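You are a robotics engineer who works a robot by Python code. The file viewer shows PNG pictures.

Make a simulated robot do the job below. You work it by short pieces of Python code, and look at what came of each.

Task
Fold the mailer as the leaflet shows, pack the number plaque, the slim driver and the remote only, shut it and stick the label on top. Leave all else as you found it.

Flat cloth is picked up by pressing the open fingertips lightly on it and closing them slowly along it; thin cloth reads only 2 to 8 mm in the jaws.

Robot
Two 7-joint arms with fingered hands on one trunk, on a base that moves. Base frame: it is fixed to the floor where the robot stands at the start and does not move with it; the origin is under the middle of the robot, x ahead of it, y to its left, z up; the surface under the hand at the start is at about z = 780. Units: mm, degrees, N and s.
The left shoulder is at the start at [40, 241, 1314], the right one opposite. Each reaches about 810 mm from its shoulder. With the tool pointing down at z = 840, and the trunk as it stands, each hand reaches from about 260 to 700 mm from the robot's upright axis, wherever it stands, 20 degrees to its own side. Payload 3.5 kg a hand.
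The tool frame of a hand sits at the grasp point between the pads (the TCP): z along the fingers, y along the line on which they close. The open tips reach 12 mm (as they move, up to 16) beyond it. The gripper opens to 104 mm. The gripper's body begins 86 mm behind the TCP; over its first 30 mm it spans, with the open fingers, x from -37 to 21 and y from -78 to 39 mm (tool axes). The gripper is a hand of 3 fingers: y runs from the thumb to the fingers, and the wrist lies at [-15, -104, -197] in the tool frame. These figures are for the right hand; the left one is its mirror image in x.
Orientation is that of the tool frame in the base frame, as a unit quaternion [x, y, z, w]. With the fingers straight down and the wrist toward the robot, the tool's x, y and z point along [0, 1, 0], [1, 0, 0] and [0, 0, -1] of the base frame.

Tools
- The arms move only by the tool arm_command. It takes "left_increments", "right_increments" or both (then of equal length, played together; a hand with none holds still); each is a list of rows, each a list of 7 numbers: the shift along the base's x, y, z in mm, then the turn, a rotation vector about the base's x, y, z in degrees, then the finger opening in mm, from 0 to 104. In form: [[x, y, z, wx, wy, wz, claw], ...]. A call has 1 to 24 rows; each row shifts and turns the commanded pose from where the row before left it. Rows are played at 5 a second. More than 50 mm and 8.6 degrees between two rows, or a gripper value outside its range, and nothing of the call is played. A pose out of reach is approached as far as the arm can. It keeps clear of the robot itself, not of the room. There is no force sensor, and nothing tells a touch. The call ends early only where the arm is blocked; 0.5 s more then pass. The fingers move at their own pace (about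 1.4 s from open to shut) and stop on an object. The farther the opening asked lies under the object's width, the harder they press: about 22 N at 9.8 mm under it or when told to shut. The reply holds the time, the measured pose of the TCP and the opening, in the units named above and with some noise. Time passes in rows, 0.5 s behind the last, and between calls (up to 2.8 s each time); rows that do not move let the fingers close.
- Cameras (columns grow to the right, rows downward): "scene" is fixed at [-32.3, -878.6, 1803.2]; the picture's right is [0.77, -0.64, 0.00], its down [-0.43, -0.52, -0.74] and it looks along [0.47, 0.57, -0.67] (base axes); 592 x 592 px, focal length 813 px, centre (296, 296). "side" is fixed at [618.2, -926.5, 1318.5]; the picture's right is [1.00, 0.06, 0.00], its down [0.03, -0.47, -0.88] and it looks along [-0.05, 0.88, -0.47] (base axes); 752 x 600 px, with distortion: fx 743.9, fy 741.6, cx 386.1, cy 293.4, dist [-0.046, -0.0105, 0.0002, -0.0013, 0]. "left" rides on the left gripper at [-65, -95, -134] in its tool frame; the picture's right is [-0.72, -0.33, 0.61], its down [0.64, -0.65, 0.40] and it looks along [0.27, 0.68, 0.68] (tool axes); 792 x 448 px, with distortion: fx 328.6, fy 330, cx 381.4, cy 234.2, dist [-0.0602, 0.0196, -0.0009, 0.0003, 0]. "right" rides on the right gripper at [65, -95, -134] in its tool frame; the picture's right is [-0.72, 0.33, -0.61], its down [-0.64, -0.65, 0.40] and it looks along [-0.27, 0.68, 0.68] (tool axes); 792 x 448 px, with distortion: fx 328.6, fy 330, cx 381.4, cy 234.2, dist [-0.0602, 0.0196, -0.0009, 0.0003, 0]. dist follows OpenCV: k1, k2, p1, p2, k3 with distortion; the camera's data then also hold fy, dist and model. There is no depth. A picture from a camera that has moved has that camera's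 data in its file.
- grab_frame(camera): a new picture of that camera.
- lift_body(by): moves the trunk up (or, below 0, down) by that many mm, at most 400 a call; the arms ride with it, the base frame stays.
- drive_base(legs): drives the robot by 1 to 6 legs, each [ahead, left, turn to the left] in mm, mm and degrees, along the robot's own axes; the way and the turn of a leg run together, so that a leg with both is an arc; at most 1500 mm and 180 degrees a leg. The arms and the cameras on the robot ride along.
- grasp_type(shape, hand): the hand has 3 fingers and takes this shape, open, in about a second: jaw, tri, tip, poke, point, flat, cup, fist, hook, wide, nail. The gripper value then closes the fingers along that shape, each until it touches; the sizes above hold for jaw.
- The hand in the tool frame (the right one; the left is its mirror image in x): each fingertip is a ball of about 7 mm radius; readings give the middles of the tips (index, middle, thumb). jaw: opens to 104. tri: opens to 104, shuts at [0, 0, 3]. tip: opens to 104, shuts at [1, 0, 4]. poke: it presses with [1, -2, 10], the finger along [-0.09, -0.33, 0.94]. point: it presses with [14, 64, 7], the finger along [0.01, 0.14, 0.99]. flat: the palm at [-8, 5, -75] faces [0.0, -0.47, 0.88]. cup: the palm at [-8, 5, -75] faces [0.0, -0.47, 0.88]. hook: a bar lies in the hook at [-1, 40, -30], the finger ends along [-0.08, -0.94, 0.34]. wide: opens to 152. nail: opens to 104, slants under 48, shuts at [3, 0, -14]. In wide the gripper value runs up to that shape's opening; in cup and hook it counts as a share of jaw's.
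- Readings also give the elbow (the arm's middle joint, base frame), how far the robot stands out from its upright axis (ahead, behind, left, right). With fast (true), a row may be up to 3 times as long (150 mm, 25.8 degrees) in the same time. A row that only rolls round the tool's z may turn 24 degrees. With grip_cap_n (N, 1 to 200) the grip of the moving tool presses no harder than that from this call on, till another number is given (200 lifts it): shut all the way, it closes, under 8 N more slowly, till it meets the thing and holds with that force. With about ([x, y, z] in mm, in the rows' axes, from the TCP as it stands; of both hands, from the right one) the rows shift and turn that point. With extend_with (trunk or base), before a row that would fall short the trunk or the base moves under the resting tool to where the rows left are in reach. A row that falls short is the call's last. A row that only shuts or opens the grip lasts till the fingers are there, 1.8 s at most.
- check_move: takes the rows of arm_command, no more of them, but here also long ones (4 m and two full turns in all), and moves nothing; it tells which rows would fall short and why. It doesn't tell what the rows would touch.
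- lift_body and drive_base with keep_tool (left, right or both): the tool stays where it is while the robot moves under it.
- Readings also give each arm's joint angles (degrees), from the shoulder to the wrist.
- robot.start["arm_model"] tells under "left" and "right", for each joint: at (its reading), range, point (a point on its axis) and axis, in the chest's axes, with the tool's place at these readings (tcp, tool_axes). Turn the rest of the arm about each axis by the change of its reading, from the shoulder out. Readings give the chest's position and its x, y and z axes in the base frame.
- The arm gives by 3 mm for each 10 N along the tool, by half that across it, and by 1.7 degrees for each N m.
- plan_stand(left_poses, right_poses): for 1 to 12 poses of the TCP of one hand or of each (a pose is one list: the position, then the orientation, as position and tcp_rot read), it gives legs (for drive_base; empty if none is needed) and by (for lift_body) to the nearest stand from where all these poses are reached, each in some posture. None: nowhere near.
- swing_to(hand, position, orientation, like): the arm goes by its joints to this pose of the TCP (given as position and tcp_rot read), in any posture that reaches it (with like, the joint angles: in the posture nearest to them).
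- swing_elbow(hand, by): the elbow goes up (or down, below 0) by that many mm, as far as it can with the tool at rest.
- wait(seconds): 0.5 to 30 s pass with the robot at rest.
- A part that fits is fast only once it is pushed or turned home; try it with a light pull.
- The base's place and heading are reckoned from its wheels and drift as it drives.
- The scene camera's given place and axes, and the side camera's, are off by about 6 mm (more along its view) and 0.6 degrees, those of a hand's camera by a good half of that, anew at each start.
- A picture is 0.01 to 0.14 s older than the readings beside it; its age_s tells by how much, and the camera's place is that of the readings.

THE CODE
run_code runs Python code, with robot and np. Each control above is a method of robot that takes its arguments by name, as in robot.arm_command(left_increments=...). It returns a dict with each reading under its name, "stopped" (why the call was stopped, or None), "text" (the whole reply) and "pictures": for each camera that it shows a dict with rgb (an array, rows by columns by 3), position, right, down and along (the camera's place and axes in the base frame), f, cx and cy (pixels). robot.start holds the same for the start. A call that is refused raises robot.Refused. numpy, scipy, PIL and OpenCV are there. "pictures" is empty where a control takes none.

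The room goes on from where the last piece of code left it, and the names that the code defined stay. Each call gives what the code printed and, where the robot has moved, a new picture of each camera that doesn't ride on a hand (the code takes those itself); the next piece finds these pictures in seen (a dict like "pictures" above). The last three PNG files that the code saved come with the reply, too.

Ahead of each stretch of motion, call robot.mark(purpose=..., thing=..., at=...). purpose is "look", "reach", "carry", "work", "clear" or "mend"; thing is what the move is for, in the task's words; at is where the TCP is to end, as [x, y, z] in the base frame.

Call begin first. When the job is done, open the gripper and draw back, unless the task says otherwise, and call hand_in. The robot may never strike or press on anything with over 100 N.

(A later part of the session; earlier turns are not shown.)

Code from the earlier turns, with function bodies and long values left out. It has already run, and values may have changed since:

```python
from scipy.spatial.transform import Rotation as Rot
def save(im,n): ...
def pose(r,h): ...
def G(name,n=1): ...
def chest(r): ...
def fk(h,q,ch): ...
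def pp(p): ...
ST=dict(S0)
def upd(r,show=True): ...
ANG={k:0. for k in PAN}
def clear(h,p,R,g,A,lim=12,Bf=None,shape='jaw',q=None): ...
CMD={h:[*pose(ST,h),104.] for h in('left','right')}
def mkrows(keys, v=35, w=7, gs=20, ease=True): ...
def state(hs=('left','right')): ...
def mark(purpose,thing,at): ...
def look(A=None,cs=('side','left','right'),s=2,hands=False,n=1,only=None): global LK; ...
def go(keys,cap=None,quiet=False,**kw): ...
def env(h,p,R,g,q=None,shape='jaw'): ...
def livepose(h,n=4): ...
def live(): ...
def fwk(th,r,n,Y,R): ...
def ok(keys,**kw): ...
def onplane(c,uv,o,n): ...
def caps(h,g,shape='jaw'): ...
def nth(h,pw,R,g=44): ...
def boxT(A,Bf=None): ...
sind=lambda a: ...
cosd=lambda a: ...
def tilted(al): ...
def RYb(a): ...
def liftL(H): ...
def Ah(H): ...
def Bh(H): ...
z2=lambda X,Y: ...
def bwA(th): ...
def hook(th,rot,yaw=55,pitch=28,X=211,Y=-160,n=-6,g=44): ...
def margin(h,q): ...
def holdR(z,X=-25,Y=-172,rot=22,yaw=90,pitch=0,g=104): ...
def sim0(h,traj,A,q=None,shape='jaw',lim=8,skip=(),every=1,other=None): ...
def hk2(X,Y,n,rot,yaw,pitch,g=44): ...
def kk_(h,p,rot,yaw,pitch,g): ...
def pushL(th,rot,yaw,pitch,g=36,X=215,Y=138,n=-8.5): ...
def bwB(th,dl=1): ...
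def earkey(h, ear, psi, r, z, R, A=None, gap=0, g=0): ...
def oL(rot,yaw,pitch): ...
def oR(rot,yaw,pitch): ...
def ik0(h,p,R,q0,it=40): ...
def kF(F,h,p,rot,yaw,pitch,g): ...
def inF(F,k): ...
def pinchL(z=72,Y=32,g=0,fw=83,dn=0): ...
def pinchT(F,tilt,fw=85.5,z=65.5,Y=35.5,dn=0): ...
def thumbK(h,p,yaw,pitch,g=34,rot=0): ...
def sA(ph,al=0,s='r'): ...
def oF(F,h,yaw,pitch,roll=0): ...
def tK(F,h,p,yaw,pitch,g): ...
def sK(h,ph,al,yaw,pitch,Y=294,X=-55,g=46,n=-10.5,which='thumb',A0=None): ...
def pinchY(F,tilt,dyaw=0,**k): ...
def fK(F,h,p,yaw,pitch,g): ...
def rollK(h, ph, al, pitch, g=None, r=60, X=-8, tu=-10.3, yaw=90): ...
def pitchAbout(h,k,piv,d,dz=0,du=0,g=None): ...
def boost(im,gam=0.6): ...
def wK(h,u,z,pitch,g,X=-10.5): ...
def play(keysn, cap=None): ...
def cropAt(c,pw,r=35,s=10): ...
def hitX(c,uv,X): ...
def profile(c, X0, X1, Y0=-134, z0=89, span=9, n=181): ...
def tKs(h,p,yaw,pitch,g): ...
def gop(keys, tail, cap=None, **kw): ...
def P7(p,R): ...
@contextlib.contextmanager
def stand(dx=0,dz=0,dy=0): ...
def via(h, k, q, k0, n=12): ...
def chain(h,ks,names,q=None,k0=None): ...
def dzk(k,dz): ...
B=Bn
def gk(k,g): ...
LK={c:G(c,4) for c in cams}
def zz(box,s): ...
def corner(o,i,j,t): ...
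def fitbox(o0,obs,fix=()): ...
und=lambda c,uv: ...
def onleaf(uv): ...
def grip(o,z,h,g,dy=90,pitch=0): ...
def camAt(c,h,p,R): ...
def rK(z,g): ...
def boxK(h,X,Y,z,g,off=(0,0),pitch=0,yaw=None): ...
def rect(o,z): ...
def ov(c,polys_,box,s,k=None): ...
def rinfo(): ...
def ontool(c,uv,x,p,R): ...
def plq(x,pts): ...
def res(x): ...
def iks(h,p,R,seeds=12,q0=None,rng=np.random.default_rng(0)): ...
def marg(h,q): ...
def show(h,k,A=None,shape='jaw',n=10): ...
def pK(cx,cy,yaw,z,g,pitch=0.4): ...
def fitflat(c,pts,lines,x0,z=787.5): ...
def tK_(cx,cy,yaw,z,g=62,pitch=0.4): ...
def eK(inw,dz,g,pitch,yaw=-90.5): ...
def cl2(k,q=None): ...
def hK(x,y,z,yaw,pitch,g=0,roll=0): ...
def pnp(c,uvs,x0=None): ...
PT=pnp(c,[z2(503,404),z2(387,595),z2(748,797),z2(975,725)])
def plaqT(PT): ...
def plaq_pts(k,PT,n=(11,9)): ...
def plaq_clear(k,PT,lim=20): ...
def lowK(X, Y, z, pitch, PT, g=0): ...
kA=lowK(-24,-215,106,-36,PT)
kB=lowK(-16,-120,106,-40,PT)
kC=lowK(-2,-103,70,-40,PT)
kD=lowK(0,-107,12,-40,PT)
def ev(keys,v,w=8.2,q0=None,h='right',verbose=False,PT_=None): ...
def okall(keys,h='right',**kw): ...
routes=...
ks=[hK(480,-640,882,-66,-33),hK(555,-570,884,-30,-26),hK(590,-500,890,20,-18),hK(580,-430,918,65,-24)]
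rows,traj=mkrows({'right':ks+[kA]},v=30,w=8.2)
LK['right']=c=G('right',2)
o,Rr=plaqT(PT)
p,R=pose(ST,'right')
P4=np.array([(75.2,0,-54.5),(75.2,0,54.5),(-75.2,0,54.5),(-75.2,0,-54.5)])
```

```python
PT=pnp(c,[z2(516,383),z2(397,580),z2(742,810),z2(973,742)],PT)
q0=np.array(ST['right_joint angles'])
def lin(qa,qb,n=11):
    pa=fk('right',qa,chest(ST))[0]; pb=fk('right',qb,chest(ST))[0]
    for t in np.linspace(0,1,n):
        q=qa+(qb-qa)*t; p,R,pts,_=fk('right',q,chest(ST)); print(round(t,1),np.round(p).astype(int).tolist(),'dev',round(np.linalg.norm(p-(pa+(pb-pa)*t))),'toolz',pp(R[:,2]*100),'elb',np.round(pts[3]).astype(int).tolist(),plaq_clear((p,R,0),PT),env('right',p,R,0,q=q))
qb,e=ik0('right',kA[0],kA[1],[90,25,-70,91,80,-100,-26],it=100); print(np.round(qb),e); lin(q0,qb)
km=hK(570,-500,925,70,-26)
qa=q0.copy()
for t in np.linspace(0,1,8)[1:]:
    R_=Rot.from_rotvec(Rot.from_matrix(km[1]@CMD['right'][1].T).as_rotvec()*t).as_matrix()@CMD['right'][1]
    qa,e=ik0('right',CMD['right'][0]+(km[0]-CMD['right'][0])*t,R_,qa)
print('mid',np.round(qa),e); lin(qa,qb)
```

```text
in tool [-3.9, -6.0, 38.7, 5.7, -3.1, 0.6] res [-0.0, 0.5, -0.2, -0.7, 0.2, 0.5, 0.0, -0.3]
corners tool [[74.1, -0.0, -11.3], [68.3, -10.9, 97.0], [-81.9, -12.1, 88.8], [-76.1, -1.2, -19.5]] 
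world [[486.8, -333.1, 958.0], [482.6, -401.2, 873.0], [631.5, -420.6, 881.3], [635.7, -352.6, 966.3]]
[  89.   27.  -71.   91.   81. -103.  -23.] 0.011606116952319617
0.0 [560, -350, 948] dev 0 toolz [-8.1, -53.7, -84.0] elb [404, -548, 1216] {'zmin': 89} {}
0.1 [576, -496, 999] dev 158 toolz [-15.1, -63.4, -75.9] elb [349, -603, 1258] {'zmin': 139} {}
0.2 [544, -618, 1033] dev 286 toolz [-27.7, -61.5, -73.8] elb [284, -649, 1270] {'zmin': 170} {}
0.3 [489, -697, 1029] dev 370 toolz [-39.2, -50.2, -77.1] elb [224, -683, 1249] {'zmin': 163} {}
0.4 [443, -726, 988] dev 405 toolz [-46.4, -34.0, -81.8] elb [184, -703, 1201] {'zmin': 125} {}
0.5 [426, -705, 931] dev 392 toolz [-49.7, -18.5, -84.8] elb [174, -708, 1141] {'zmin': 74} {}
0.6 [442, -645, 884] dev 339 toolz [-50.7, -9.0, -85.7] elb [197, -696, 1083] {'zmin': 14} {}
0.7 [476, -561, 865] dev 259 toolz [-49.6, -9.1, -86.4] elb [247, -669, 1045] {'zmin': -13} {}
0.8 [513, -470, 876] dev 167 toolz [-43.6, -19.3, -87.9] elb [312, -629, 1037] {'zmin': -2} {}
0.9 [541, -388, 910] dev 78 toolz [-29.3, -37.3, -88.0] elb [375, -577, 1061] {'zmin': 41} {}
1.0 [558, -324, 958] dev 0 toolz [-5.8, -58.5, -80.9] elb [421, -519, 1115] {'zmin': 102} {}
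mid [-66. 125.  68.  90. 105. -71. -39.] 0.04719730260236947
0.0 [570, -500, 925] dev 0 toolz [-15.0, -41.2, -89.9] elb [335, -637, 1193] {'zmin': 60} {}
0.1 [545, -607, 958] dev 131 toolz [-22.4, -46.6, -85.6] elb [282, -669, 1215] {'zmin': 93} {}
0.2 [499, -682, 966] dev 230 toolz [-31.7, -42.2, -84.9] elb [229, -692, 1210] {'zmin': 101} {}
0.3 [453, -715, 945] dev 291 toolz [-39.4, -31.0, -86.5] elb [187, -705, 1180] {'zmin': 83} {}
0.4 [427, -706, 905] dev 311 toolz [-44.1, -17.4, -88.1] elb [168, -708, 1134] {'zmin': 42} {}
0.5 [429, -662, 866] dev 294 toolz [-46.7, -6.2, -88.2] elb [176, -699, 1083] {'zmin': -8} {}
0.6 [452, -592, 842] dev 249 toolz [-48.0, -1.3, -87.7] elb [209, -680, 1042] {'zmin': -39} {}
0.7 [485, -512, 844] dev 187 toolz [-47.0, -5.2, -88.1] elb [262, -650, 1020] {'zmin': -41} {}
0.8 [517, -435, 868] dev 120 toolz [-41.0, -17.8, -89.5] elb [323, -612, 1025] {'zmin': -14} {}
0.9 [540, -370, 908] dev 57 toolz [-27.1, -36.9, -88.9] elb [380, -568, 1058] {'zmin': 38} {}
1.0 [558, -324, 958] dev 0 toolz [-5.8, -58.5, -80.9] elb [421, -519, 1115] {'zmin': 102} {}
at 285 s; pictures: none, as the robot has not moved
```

```python
def follow(qa,ka,kb,n=12):
    rvv=Rot.from_matrix(kb[1]@ka[1].T).as_rotvec()
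    for t in np.linspace(0,1,n+1)[1:]:
        qa,e=ik0('right',ka[0]+(kb[0]-ka[0])*t,Rot.from_rotvec(rvv*t).as_matrix()@ka[1],qa)
    return qa,e
def lineval(qa,qb,n=13):
    pa=fk('right',qa,chest(ST))[0]; pb=fk('right',qb,chest(ST))[0]; dev=0;zm=1e9;L=0;pl=pa;tilt=0
    for t in np.linspace(0,1,n):
        p,R,pts,_=fk('right',qa+(qb-qa)*t,chest(ST)); u=np.clip((p-pa)@(pb-pa)/max(1,(pb-pa)@(pb-pa)),0,1)
        dev=max(dev,np.linalg.norm(p-pa-(pb-pa)*u)); zm=min(zm,plaq_pts((p,R,0),PT,(2,2))[:,2].min()-780); L+=np.linalg.norm(p-pl); pl=p; tilt=max(tilt,abs(np.degrees(np.arcsin(R[2,0]))))
    return round(dev),round(zm),round(L),round(tilt)
for P1 in[hK(430,-470,925,70,-14),hK(410,-480,925,70,-14),hK(400,-500,925,80,-20),hK(420,-520,925,80,-20),hK(450,-540,925,85,-14),hK(390,-470,925,80,-20)]:
    qa,e=follow(q0,tuple(CMD['right']),P1); print('P1',P1[0],np.round(qa).astype(int).tolist(),round(e))
    for P2 in[P1,hK(490,-440,925,80,-18),hK(530,-400,940,85,-26)]:
        for seed in([40,55,-25,110,80,-100,-30],[60,40,-30,110,60,-112,-30]):
            qb,e=ik0('right',P2[0],P2[1],seed,it=100); print('    ',P2[0],np.round(qb).astype(int).tolist(),round(e),lineval(qa,qb))
```

```text
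P1 [ 430. -470.  925.] [-63, 97, 69, 128, 100, -65, -28] 0
     [ 430. -470.  925.] [29, 66, -11, 128, 88, -91, -26] 0 (66, 48, 138, 1)
     [ 430. -470.  925.] [27, 55, -2, 128, 83, -103, -27] 0 (85, 45, 179, 2)
     [ 490. -440.  925.] [50, 49, -27, 114, 80, -104, -33] 0 (97, 27, 261, 4)
     [ 490. -440.  925.] [47, 45, -21, 114, 77, -110, -34] 0 (107, 23, 284, 4)
     [ 530. -400.  940.] [64, 37, -38, 104, 73, -113, -34] 0 (116, -1, 372, 7)
     [ 530. -400.  940.] [62, 35, -35, 104, 71, -115, -35] 0 (121, -3, 383, 7)
P1 [ 410. -480.  925.] [-62, 92, 68, 131, 99, -66, -29] 0
     [ 410. -480.  925.] [18, 72, -3, 131, 92, -86, -27] 0 (37, 51, 75, 1)
     [ 410. -480.  925.] [19, 58, 5, 131, 86, -101, -27] 0 (61, 48, 129, 1)
     [ 490. -440.  925.] [50, 49, -27, 114, 80, -104, -33] 0 (76, 25, 234, 4)
     [ 490. -440.  925.] [47, 45, -21, 114, 77, -110, -34] 0 (86, 22, 256, 4)
     [ 530. -400.  940.] [64, 37, -38, 104, 73, -113, -34] 0 (94, -2, 342, 7)
     [ 530. -400.  940.] [62, 35, -35, 104, 71, -115, -35] 0 (98, -3, 353, 7)
P1 [ 400. -500.  925.] [-61, 93, 68, 131, 99, -74, -38] 0
     [ 400. -500.  925.] [23, 74, -7, 131, 92, -91, -36] 0 (36, 54, 75, 0)
     [ 400. -500.  925.] [21, 62, 1, 131, 88, -104, -36] 0 (56, 52, 117, 1)
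     [ 490. -440.  925.] [50, 49, -27, 114, 80, -104, -33] 0 (67, 27, 241, 4)
     [ 490. -440.  925.] [47, 45, -21, 114, 77, -110, -34] 0 (77, 24, 262, 4)
     [ 530. -400.  940.] [64, 37, -38, 104, 73, -113, -34] 0 (86, 0, 348, 7)
     [ 530. -400.  940.] [62, 35, -35, 104, 71, -115, -35] 0 (90, -1, 358, 7)
P1 [ 420. -520.  925.] [-61, 94, 68, 124, 101, -74, -43] 0
     [ 420. -520.  925.] [26, 73, -9, 124, 92, -93, -41] 0 (44, 54, 92, 0)
     [ 420. -520.  925.] [24, 63, -1, 124, 87, -104, -41] 0 (62, 52, 131, 1)
     [ 490. -440.  925.] [50, 49, -27, 114, 80, -104, -33] 0 (66, 24, 253, 4)
     [ 490. -440.  925.] [47, 45, -21, 114, 77, -110, -34] 0 (76, 20, 276, 4)
     [ 530. -400.  940.] [64, 37, -38, 104, 73, -113, -34] 0 (86, -4, 365, 8)
     [ 530. -400.  940.] [62, 35, -35, 104, 71, -115, -35] 0 (90, -6, 375, 8)
P1 [ 450. -540.  925.] [-65, 96, 71, 113, 110, -74, -60] 0
     [ 450. -540.  925.] [30, 70, -9, 113, 96, -95, -55] 0 (62, 49, 131, 1)
     [ 450. -540.  925.] [28, 62, -2, 113, 91, -103, -54] 0 (78, 46, 165, 1)
     [ 490. -440.  925.] [50, 49, -27, 114, 80, -104, -33] 0 (76, 16, 284, 6)
     [ 490. -440.  925.] [47, 45, -21, 114, 77, -110, -34] 0 (87, 12, 308, 6)
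     [ 530. -400.  940.] [64, 37, -38, 104, 73, -113, -34] 0 (98, -15, 401, 10)
     [ 530. -400.  940.] [62, 35, -35, 104, 71, -115, -35] 0 (102, -17, 412, 10)
P1 [ 390. -470.  925.] [-61, 96, 67, 135, 98, -71, -30] 0
     [ 390. -470.  925.] [29, 69, -12, 135, 90, -95, -28] 0 (50, 53, 105, 1)
     [ 390. -470.  925.] [25, 58, -4, 135, 86, -106, -29] 0 (66, 51, 141, 1)
     [ 490. -440.  925.] [50, 49, -27, 114, 80, -104, -33] 0 (87, 30, 250, 3)
     [ 490. -440.  925.] [47, 45, -21, 114, 77, -110, -34] 0 (97, 28, 271, 3)
     [ 530. -400.  940.] [64, 37, -38, 104, 73, -113, -34] 0 (105, 6, 354, 6)
     [ 530. -400.  940.] [62, 35, -35, 104, 71, -115, -35] 0 (109, 5, 364, 6)
at 285 s; pictures: none, as the robot has not moved
```

```python
CMD['right'][2]=0
P1=hK(412,-505,945,80,-24)
mark('mend','number plaque',P1[0])
go({'right':[P1]},v=36); print(ST['right_elbow'])
qa=np.array(ST['right_joint angles'])
for P2 in[hK(470,-460,945,84,-22),hK(495,-435,948,86,-24)]:
    for seed in([40,55,-25,110,80,-100,-30],[55,50,-35,110,85,-100,-30]):
        qb,e=ik0('right',P2[0],P2[1],seed,it=100); print('    ',P2[0],np.round(qb).astype(int).tolist(),round(e),lineval(qa,qb))
```

```text
t 287.0 7 rows
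left: box [-94.5, 597.4, 81.7] err [-1.4, 0.9, -0.3] rot [0.0, 0.1, -0.0] g 50.8 q [-10, 65, 25, 95, 60, -59, -2] tips [[-61.5, 595.8, 76.6], [-63.5, 612.2, 79.8], [-128.1, 593.7, 78.9]]
right: box [-166.4, -340.4, 167.1] err [1.0, -2.8, 2.1] rot [-0.2, -0.0, -0.2] g 4.3 q [-42, 100, 50, 128, 101, -75, -36] tips [[-173.5, -333.3, 160.7], [-154.1, -334.8, 160.7], [-168.8, -351.8, 170.1]]
[209.7, -701.7, 1191.4]
     [ 470. -460.  945.] [51, 52, -26, 118, 83, -108, -35] 0 (60, 56, 200, 3)
     [ 470. -460.  945.] [55, 57, -33, 118, 86, -103, -34] 0 (54, 58, 186, 3)
     [ 495. -435.  948.] [58, 45, -32, 113, 79, -112, -35] 0 (67, 43, 253, 4)
     [ 495. -435.  948.] [61, 49, -38, 113, 82, -107, -34] 0 (61, 45, 239, 4)
at 287 s; pictures: scene, side
```

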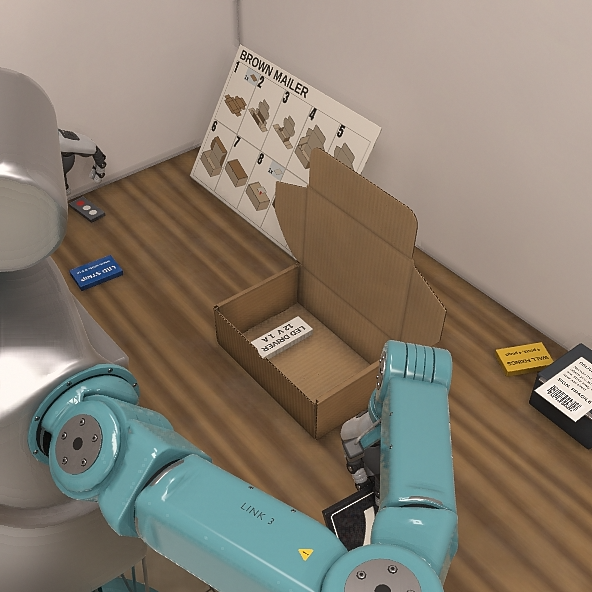

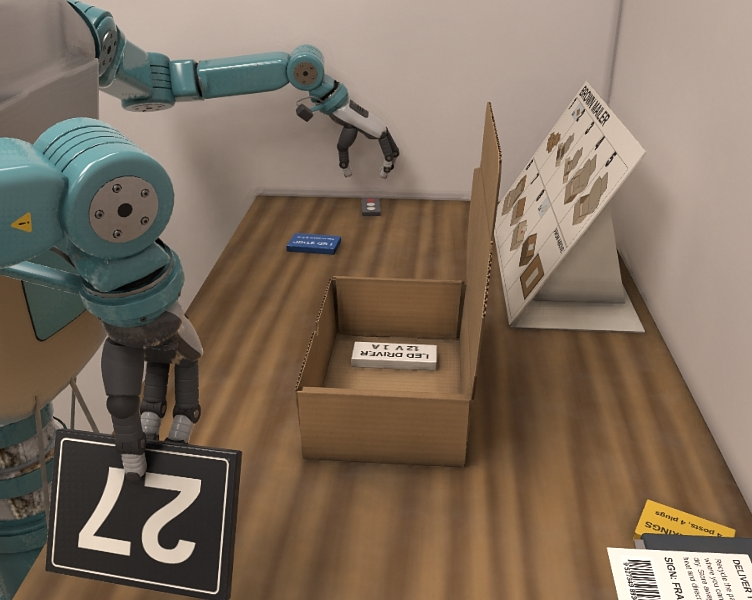

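```python
P2=hK(480,-450,948,85,-23)
qb,e=ik0('right',P2[0],P2[1],[56,53,-34,116,84,-104,-34],it=100); print(np.round(qb),e,lineval(qa,qb))
mark('mend','number plaque',P2[0])
try:
    r=upd(robot.swing_to(hand='right',position=P2[0].tolist(),orientation=Rot.from_matrix(P2[1]).as_quat().tolist(),like=np.round(qb,1).tolist()))
    CMD['right']=list(P2); print(r['text'].split('\nleft_position')[0]); state(); print(ST['right_elbow'],ST['right_fingertips'])
except robot.Refused as ex: print('refused',ex)
LK['right']=c=G('right',2); o,Rr=plaqT(PT); p,R=pose(ST,'right')
save(ov(c,[p+(PT[:3]+P4@Rr.T)@R.T],(160,150,520,448),4,0.7),'a.png')
```

```text
[  58.   53.  -34.  116.   84. -106.  -34.] 0.005299365623018323 (58, 54, 209, 3)
t: 290.8
left: box [-94.3, 597.6, 81.5] err [-1.2, 1.1, -0.5] rot [0.1, 0.1, -0.0] g 50.8 q [-10, 65, 26, 96, 60, -59, -2] tips [[-61.3, 596.0, 76.4], [-63.3, 612.4, 79.5], [-127.9, 593.9, 78.7]]
right: box [-100.8, -282.7, 168.1] err [-0.6, -1.1, 0.1] rot [0.0, 0.2, 0.1] g 5.1 q [58, 53, -34, 116, 84, -107, -34] tips [[-108.2, -277.2, 161.9], [-91.3, -276.6, 162.1], [-102.2, -294.3, 170.9]]
[304.2, -633.1, 1046.6] [[7.7, 7.0, 3.8], [-9.1, 8.6, 2.8], [0.5, -11.8, 2.0]]
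at 291 s; pictures: scene, side, a.png
```

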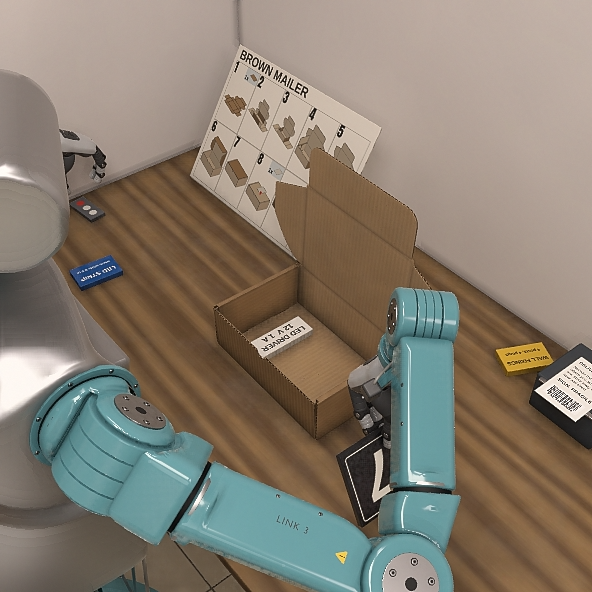

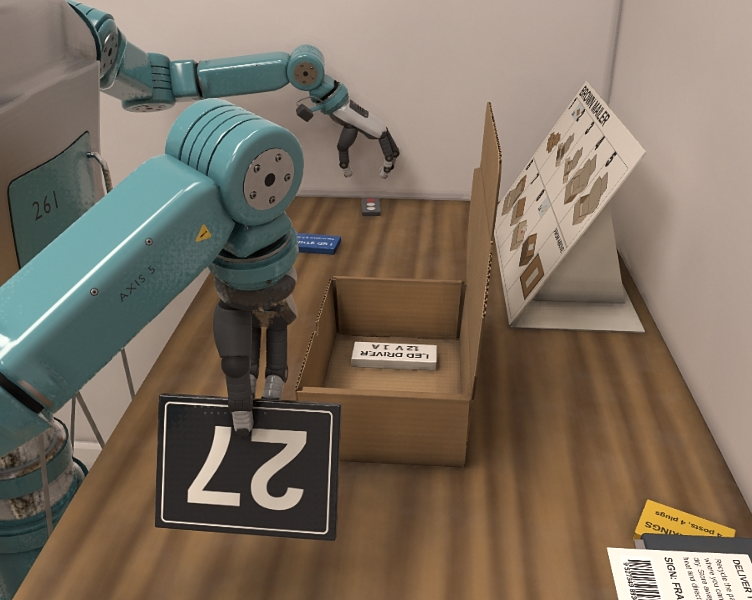

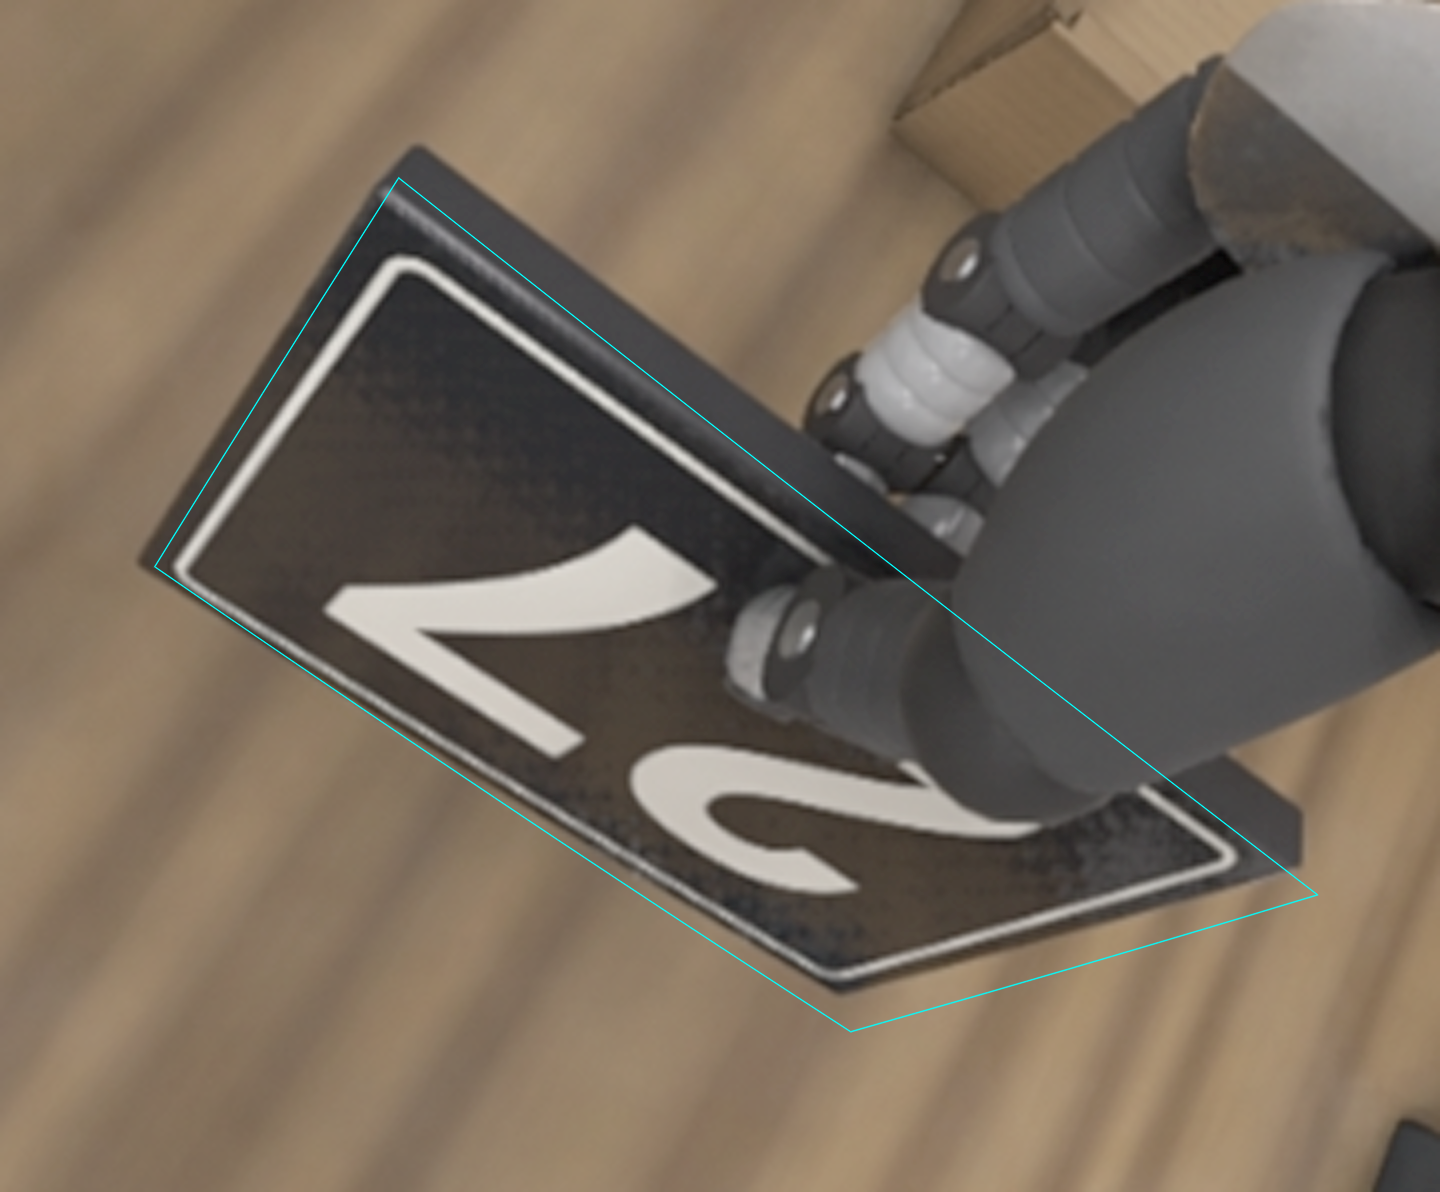

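```python
fc=zz((160,150,520,448),4)
PT=pnp(c,[fc(383,184),fc(138,562),fc(838,995),fc(1302,864)],PT)
kA=lowK(-45,-235,104,-32,PT); kB=lowK(-16,-128,106,-40,PT); kC=lowK(-1,-102,82,-41,PT); kD=lowK(0,-107,12,-41,PT)
ev([kA,kB,kC,kD],[32,28,16,14],verbose=True,PT_=PT)
```

```text
in tool [-2.4, -4.2, 40.1, 5.1, -1.9, -2.1] res [0.1, 0.0, -0.4, -0.2, 0.7, 0.1, -0.4, 0.1]
corners tool [[74.6, -2.3, -11.8], [70.9, -12.0, 96.7], [-79.3, -6.2, 92.1], [-75.6, 3.5, -16.4]] 
world [[405.3, -442.2, 960.0], [404.3, -493.6, 863.9], [554.6, -499.4, 865.5], [555.6, -448.0, 961.7]]
1 [-89, -266, 171] [61, 48, -37, 114, 82, -109, -32] 0 [326, -620, 1045] {} {} {'zmin': 86}
2 [-73, -239, 177] [66, 41, -41, 109, 78, -112, -30] 0 [355, -591, 1047] {} {} {'zmin': 94}
3 [-58, -212, 180] [70, 35, -45, 105, 75, -114, -29] 0 [378, -563, 1051] {} {} {'zmin': 100}
4 [-46, -186, 182] [73, 29, -49, 100, 73, -115, -28] 0 [396, -535, 1056] {} {} {'zmin': 104}
5 [-38, -158, 182] [76, 24, -52, 95, 71, -115, -26] 0 [411, -508, 1063] {} {} {'zmin': 105}
6 [-31, -129, 181] [78, 18, -55, 90, 69, -115, -25] 0 [422, -479, 1070] {} {} {'zmin': 107}
7 [-25, -100, 179] [80, 13, -58, 84, 66, -115, -25] 0 [430, -448, 1076] {} {} {'zmin': 107}
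8 [-19, -76, 177] [82, 8, -60, 78, 65, -114, -25] 0 [434, -422, 1083] {} {} {'fw': 18, 'sr': 18, 'pr': 18, 'zmin': 107}
9 [-14, -59, 175] [83, 4, -61, 73, 64, -113, -26] 0 [436, -402, 1088] {} {} {'fw': 14, 'efr': 17, 'ebr': 18, 'sr': 17, 'pr': 14, 'ir': 14, 'zmin': 105}
10 [-6, -45, 166] [84, 1, -63, 68, 62, -111, -28] 0 [436, -385, 1091] {} {} {'fw': 11, 'efr': 19, 'ebr': 20, 'pr': 16, 'ir': 16, 'zmin': 97}
11 [-1, -37, 154] [84, -1, -64, 64, 61, -109, -29] 0 [435, -374, 1091] {} {} {'fw': 14, 'bw': 15, 'lid': 15, 'pr': 18, 'ir': 18, 'zmin': 86}
12 [0, -36, 143] [83, -1, -64, 63, 61, -108, -29] 0 [433, -373, 1086] {} {} {'fw': 14, 'bw': 14, 'lid': 14, 'ir': 18, 'zmin': 75}
13 [0, -36, 131] [82, -1, -65, 62, 60, -106, -30] 0 [432, -373, 1080] {} {} {'fw': 13, 'bw': 13, 'lid': 14, 'ir': 18, 'zmin': 63}
14 [1, -36, 118] [81, -1, -66, 62, 59, -105, -30] 0 [430, -373, 1074] {} {} {'fw': 13, 'bw': 12, 'lid': 14, 'ir': 18, 'zmin': 50}
15 [1, -37, 104] [79, -1, -66, 62, 59, -103, -30] 0 [428, -374, 1067] {} {} {'fw': 12, 'bw': 11, 'lid': 14, 'ir': 17, 'zmin': 36}
16 [1, -39, 90] [78, -1, -67, 61, 58, -102, -31] 0 [426, -375, 1061] {} {} {'base': 18, 'fw': 11, 'bw': 11, 'lid': 14, 'efr': 18, 'ebr': 18, 'ir': 15, 'zmin': 21}
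17 [1, -41, 80] [77, -1, -68, 61, 57, -101, -31] 0 [425, -376, 1056] {} {} {'base': 9, 'fw': 10, 'bw': 10, 'lid': 14, 'efr': 17, 'ebr': 17, 'ir': 13, 'zmin': 12}
n 17 maxerr 0 j2max 48 j6min -115 dqmax 7 end [77, -1, -68, 61, 57, -101, -31]
at 291 s; pictures: none, as the robot has not moved
```

```python
okall([kA,kB,kC,kD],v=[32,28,16,14])
mark('carry','number plaque',B.w([0,-20,20]))
go({'right':[kA,kB,kC]},v=[32,28,16]); print(ST['right_elbow'])
look(ANG,('side','right'),n=2,only=('base','fw','bw','sr','sl','lid'))
c=LK['right']; o,Rr=plaqT(PT); p,R=pose(ST,'right')
save(ov(c,[p+(PT[:3]+P4@Rr.T)@R.T],(160,150,520,448),4,0.7),'c.png')
```

```text
every row is in reach
right fingertips at the last pose, as now bent (base frame): [[577.0, -208.0, 853.0], [595.0, -207.0, 852.0], [583.0, -220.0, 866.0]]
t 293.7 12 rows
left: box [-94.3, 597.6, 81.6] err [-1.2, 1.1, -0.4] rot [0.0, 0.1, -0.0] g 50.8 q [-10, 65, 26, 96, 60, -59, -2] tips [[-61.3, 596.0, 76.5], [-63.3, 612.4, 79.7], [-127.9, 593.9, 78.8]]
right: box [0.3, -36.3, 150.2] err [0.5, -0.6, -0.2] rot [0.1, -0.1, -0.2] g 5.1 q [93, 2, -80, 63, 78, -98, -26] tips [[-2.0, -32.1, 141.9], [11.2, -33.1, 144.1], [-2.9, -45.0, 155.0]]
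[442.7, -380.3, 1127.3]
at 294 s; pictures: scene, side, a.png, b.png, c.png
```

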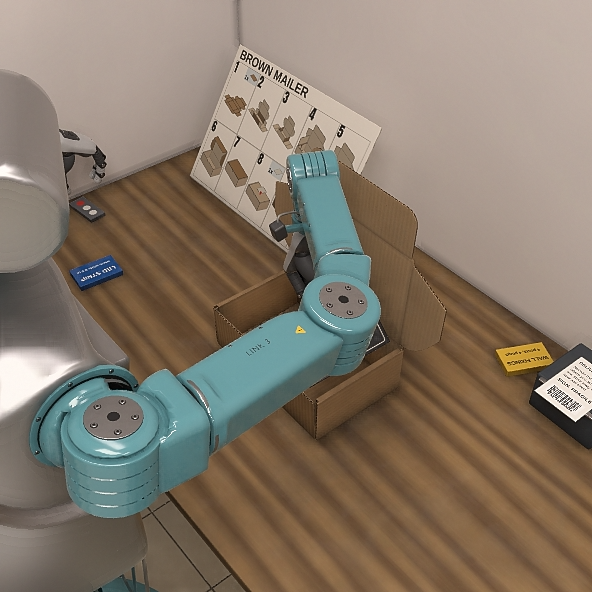

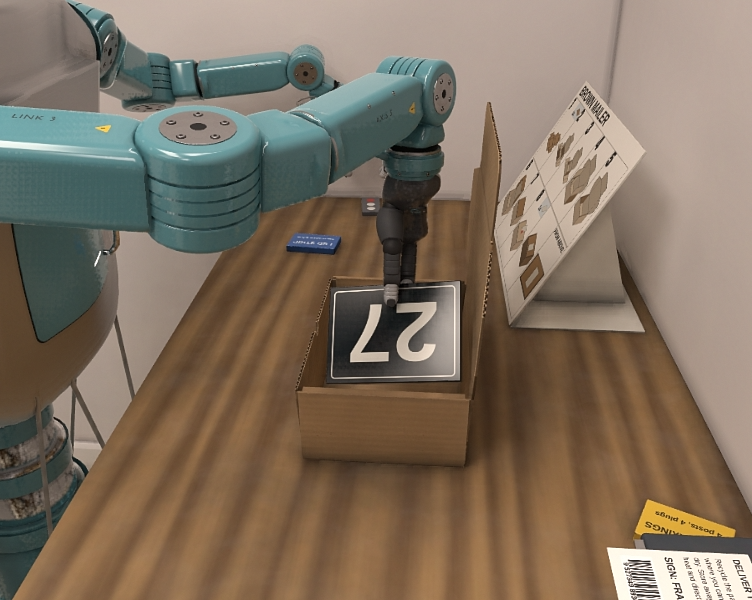

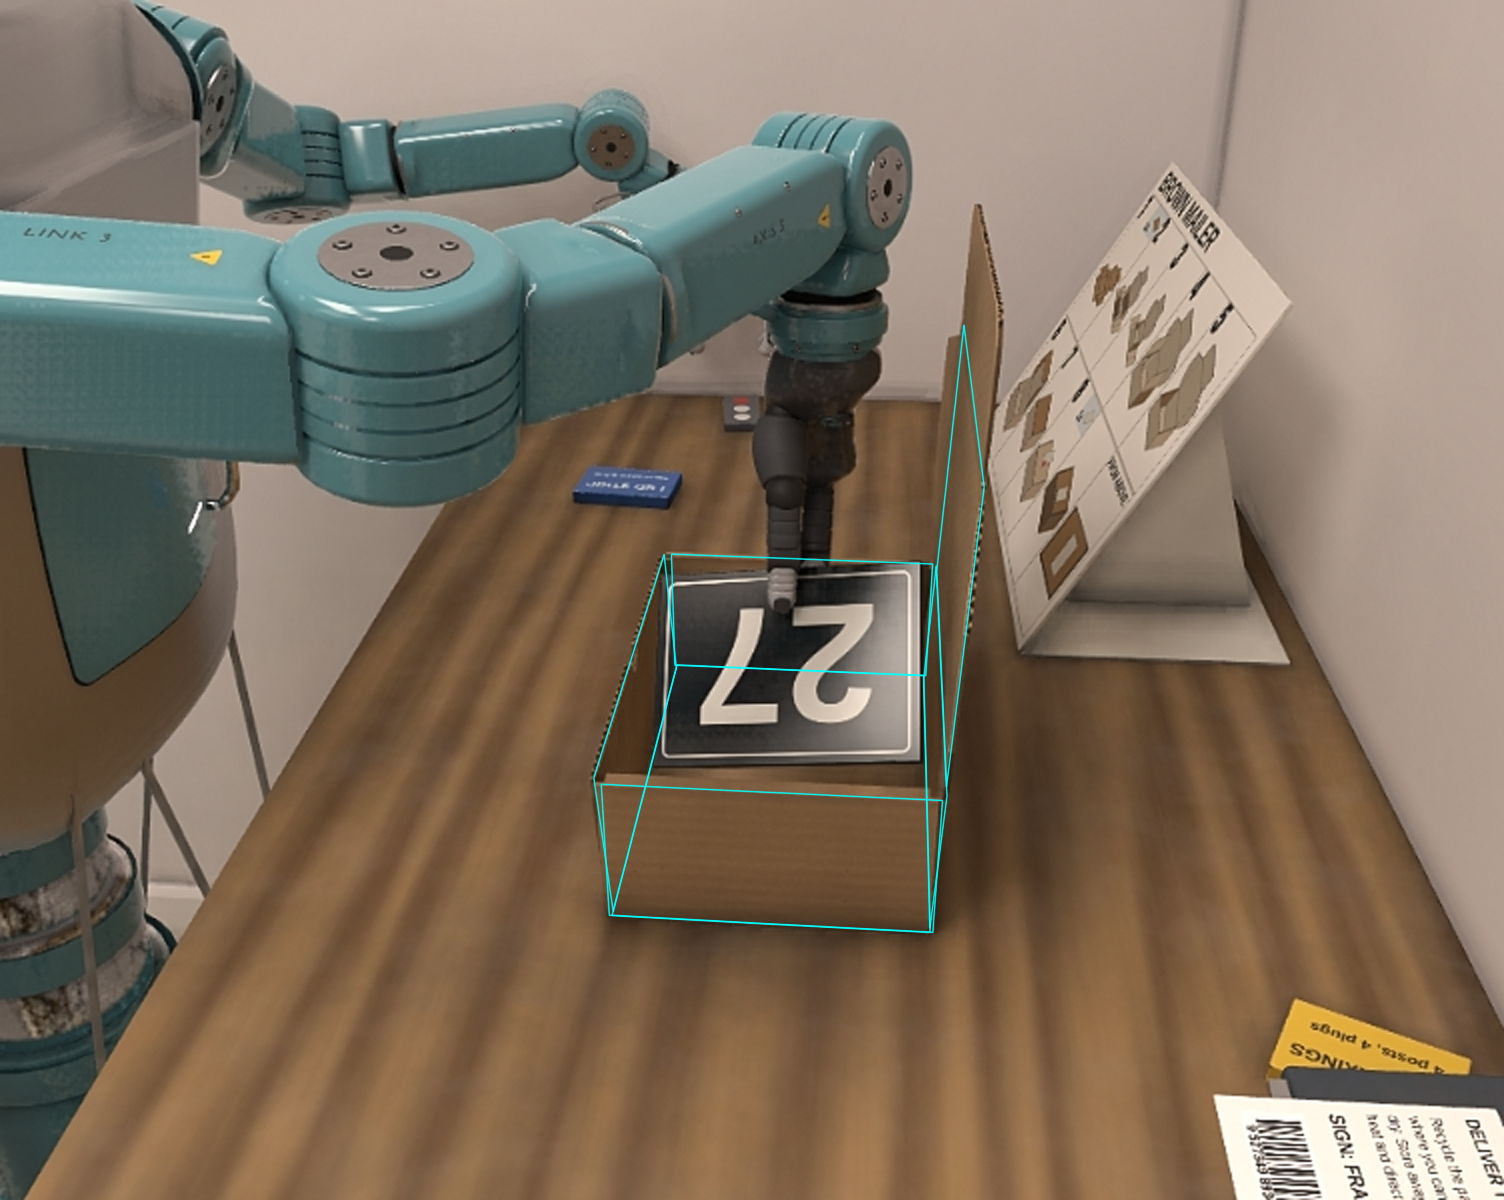

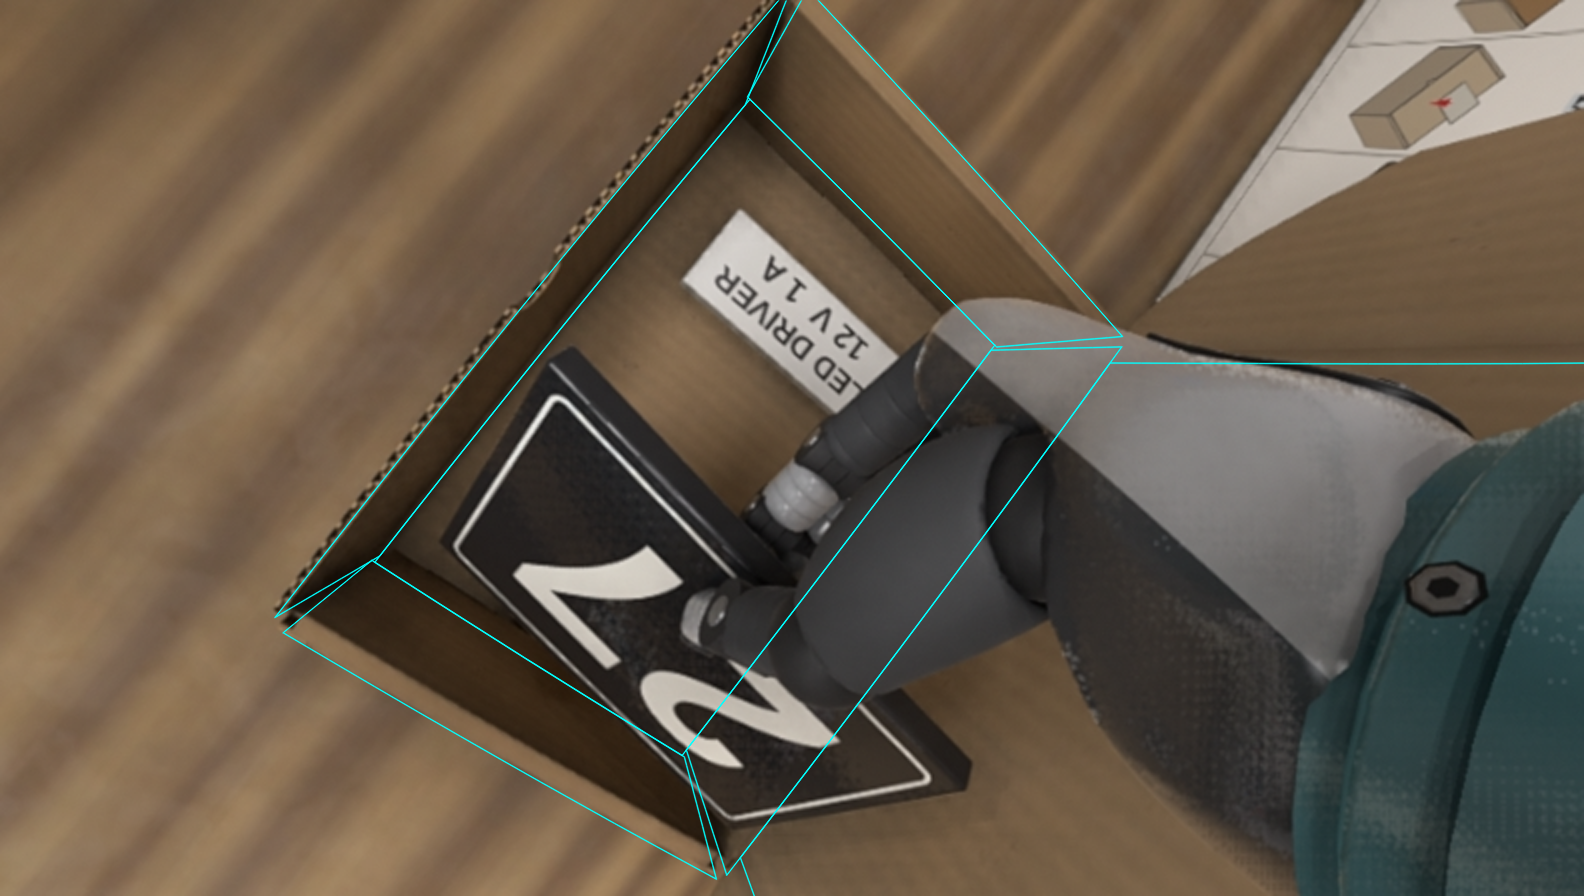

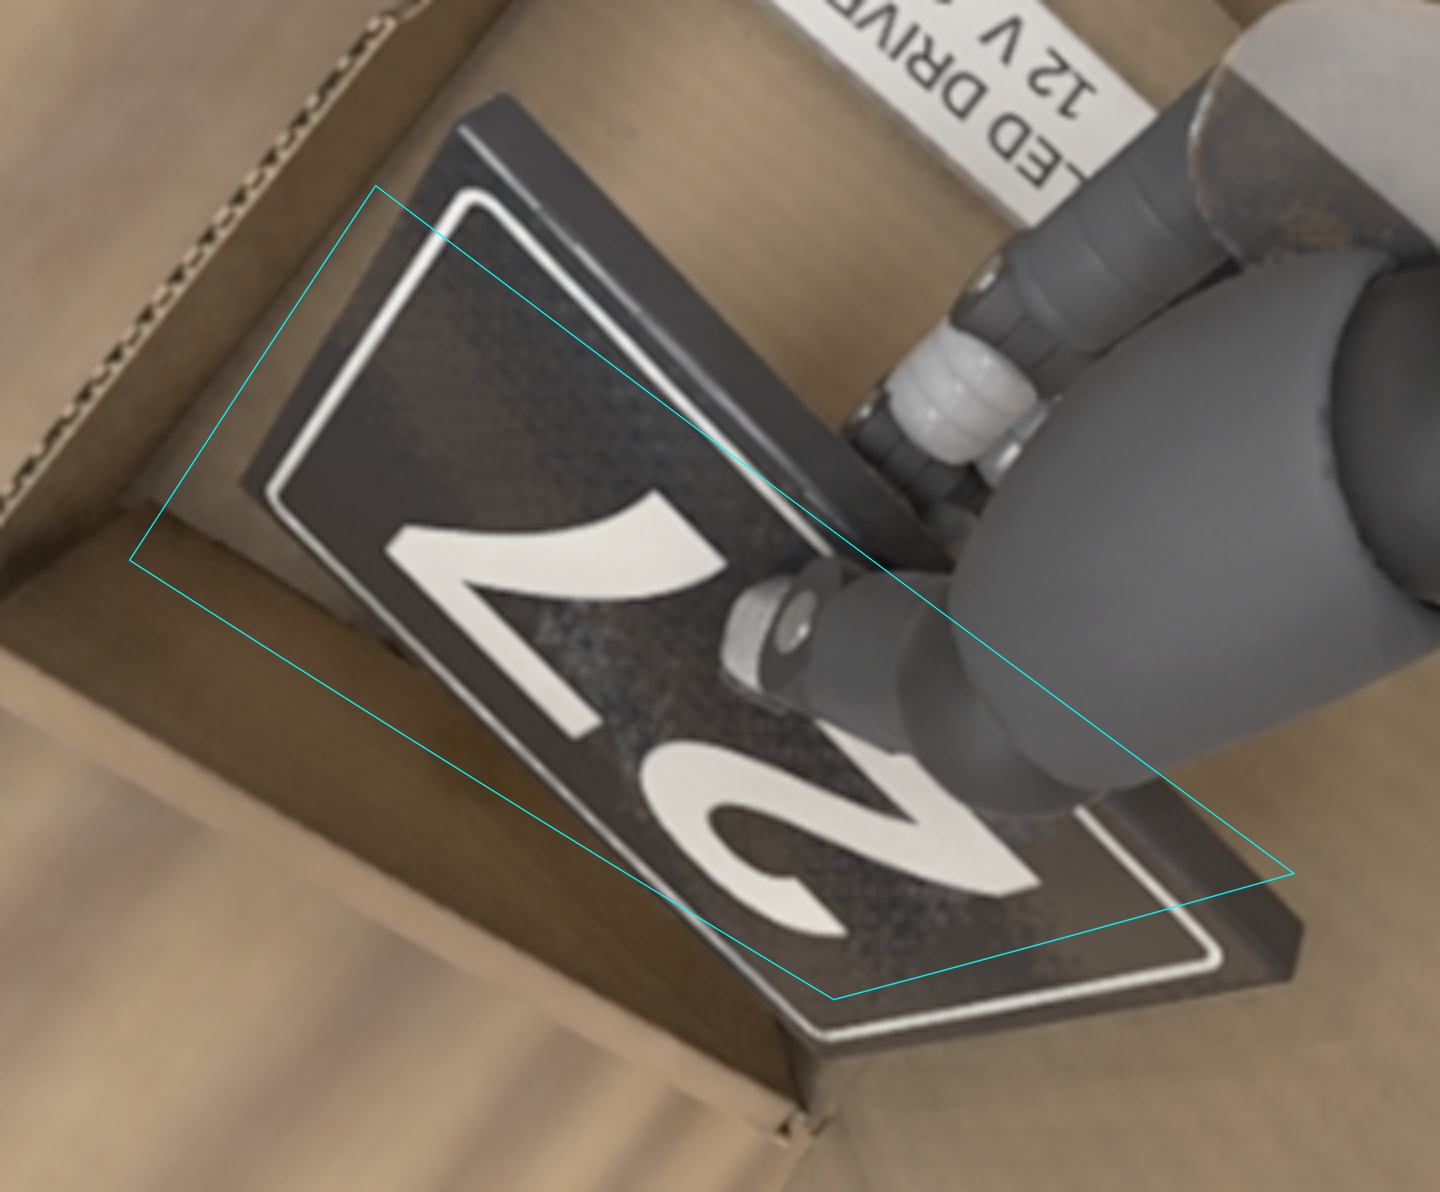

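```python
PT2=pnp(c,[fc(458,122),fc(240,485),fc(818,1060),fc(1292,978)],PT)
print(ST['right_fingertips'])
k=tuple(CMD['right']); P=plaq_pts(k,PT2,(2,2)); print(pp(B.l(P))); print(plaq_clear(k,PT2))
```

```text
in tool [-3.8, -1.2, 40.5, 2.1, -3.8, 10.7] res [0.5, -0.1, -1.1, -0.4, 2.0, 0.3, -1.2, 0.2]
corners tool [[73.4, 15.0, -8.6], [66.5, 10.4, 100.1], [-80.9, -17.4, 89.6], [-74.0, -12.8, -19.1]] 
world [[512.0, -184.4, 926.6], [514.2, -259.3, 847.4], [660.3, -283.2, 874.1], [658.1, -208.3, 953.3]]
[[2.5, 8.5, 3.6], [-10.7, 6.9, 2.2], [2.7, -9.8, 2.1]]
[[72.1, -39.1, 175.6], [-74.4, -17.8, 149.2], [75.5, -114.1, 96.6], [-71.1, -92.8, 70.2], [73.8, -33.7, 170.6], [-72.7, -12.4, 144.2], [77.1, -108.8, 91.6], [-69.4, -87.5, 65.2]]
{'fw': 18, 'bw': 12, 'lid': 12, 'ebr': 17, 'sr': 20, 'pr': 13, 'ir': 13, 'dr': 16, 'zmin': 65}
at 294 s; pictures: none, as the robot has not moved
```

```python
kC2=lowK(0,-101,50,-42,PT2); kD=lowK(0,-106,8,-42,PT2)
ev([kC2,kD],[12,12],w=5,verbose=True,PT_=PT2)
go({'right':[kC2,kD]},v=[12,12],w=5)
LK['right']=c=G('right',2); o,Rr=plaqT(PT2); p,R=pose(ST,'right')
save(ov(c,[p+(PT2[:3]+P4@Rr.T)@R.T],(160,150,520,448),4,0.6),'c.png'); print(ST['right_fingertips'])
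```

```text
1 [0, -36, 144] [92, 0, -81, 58, 79, -99, -31] 0 [441, -376, 1126] {} {} {'fw': 17, 'bw': 12, 'lid': 12, 'ebr': 18, 'pr': 15, 'ir': 14, 'dr': 18, 'zmin': 63}
2 [0, -37, 133] [91, -4, -81, 51, 81, -101, -39] 0 [438, -360, 1122] {} {'tuck:wrist': 0.6, 'tuck:forearm': 8.6} {'fw': 14, 'bw': 12, 'lid': 13, 'ir': 18, 'zmin': 59}
3 [0, -38, 122] [90, -5, -82, 46, 81, -101, -43] 0 [436, -351, 1117] {} {'tuck:wrist': -6.2, 'tuck:flange': 12.7, 'tuck:forearm': 1.7} {'fw': 13, 'bw': 12, 'lid': 14, 'ir': 19, 'zmin': 50}
4 [0, -39, 111] [89, -5, -82, 46, 81, -100, -44] 0 [435, -351, 1112] {} {'lid:flange': 14.3, 'tuck:wrist': -6.8, 'tuck:flange': 12.2, 'tuck:forearm': 1.2} {'fw': 12, 'bw': 11, 'lid': 14, 'ir': 18, 'zmin': 39}
5 [0, -40, 99] [88, -5, -83, 45, 80, -98, -44] 0 [434, -351, 1106] {} {'lid:wrist': 11.3, 'lid:flange': 12.3, 'tuck:wrist': -7.3, 'tuck:flange': 11.7, 'tuck:forearm': 0.7} {'fw': 12, 'bw': 11, 'lid': 14, 'ir': 17, 'zmin': 27}
6 [0, -42, 87] [87, -5, -83, 45, 80, -97, -45] 0 [433, -350, 1100] {} {'lid:wrist': 3.4, 'lid:flange': 11.2, 'lid:forearm': 11.7, 'tuck:wrist': -7.8, 'tuck:flange': 11.3, 'tuck:forearm': 0.2} {'base': 12, 'fw': 11, 'bw': 10, 'lid': 14, 'efr': 19, 'ebr': 19, 'ir': 15, 'zmin': 15}
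7 [0, -43, 80] [87, -5, -83, 44, 79, -96, -45] 0 [432, -350, 1096] {} {'lid:wrist': -0.7, 'lid:flange': 10.9, 'lid:forearm': 7.5, 'tuck:wrist': -8.1, 'tuck:flange': 12.0, 'tuck:forearm': -0.1} {'base': 5, 'fw': 10, 'bw': 10, 'lid': 14, 'efr': 18, 'ebr': 18, 'ir': 14, 'zmin': 8}
n 7 maxerr 0 j2max 0 j6min -101 dqmax 8 end [87, -5, -83, 44, 79, -96, -45]
t 295.6 7 rows
left: box [-94.4, 597.6, 81.6] err [-1.3, 1.1, -0.4] rot [0.0, 0.1, -0.0] g 50.8 q [-10, 65, 26, 96, 60, -59, -2] tips [[-61.4, 596.0, 76.5], [-63.4, 612.4, 79.7], [-128.0, 593.9, 78.8]]
right: box [-1.1, -43.5, 80.8] err [-1.0, -0.5, 1.3] rot [-0.1, -0.2, -0.2] g 4.9 q [88, -5, -87, 46, 83, -95, -44] tips [[-10.4, -40.4, 73.5], [6.3, -38.8, 72.0], [-2.1, -52.3, 86.1]]
[[7.6, 8.7, 4.0], [-9.2, 7.9, 2.8], [2.7, -9.8, 2.1]]
at 296 s; pictures: scene, side, c.png
```

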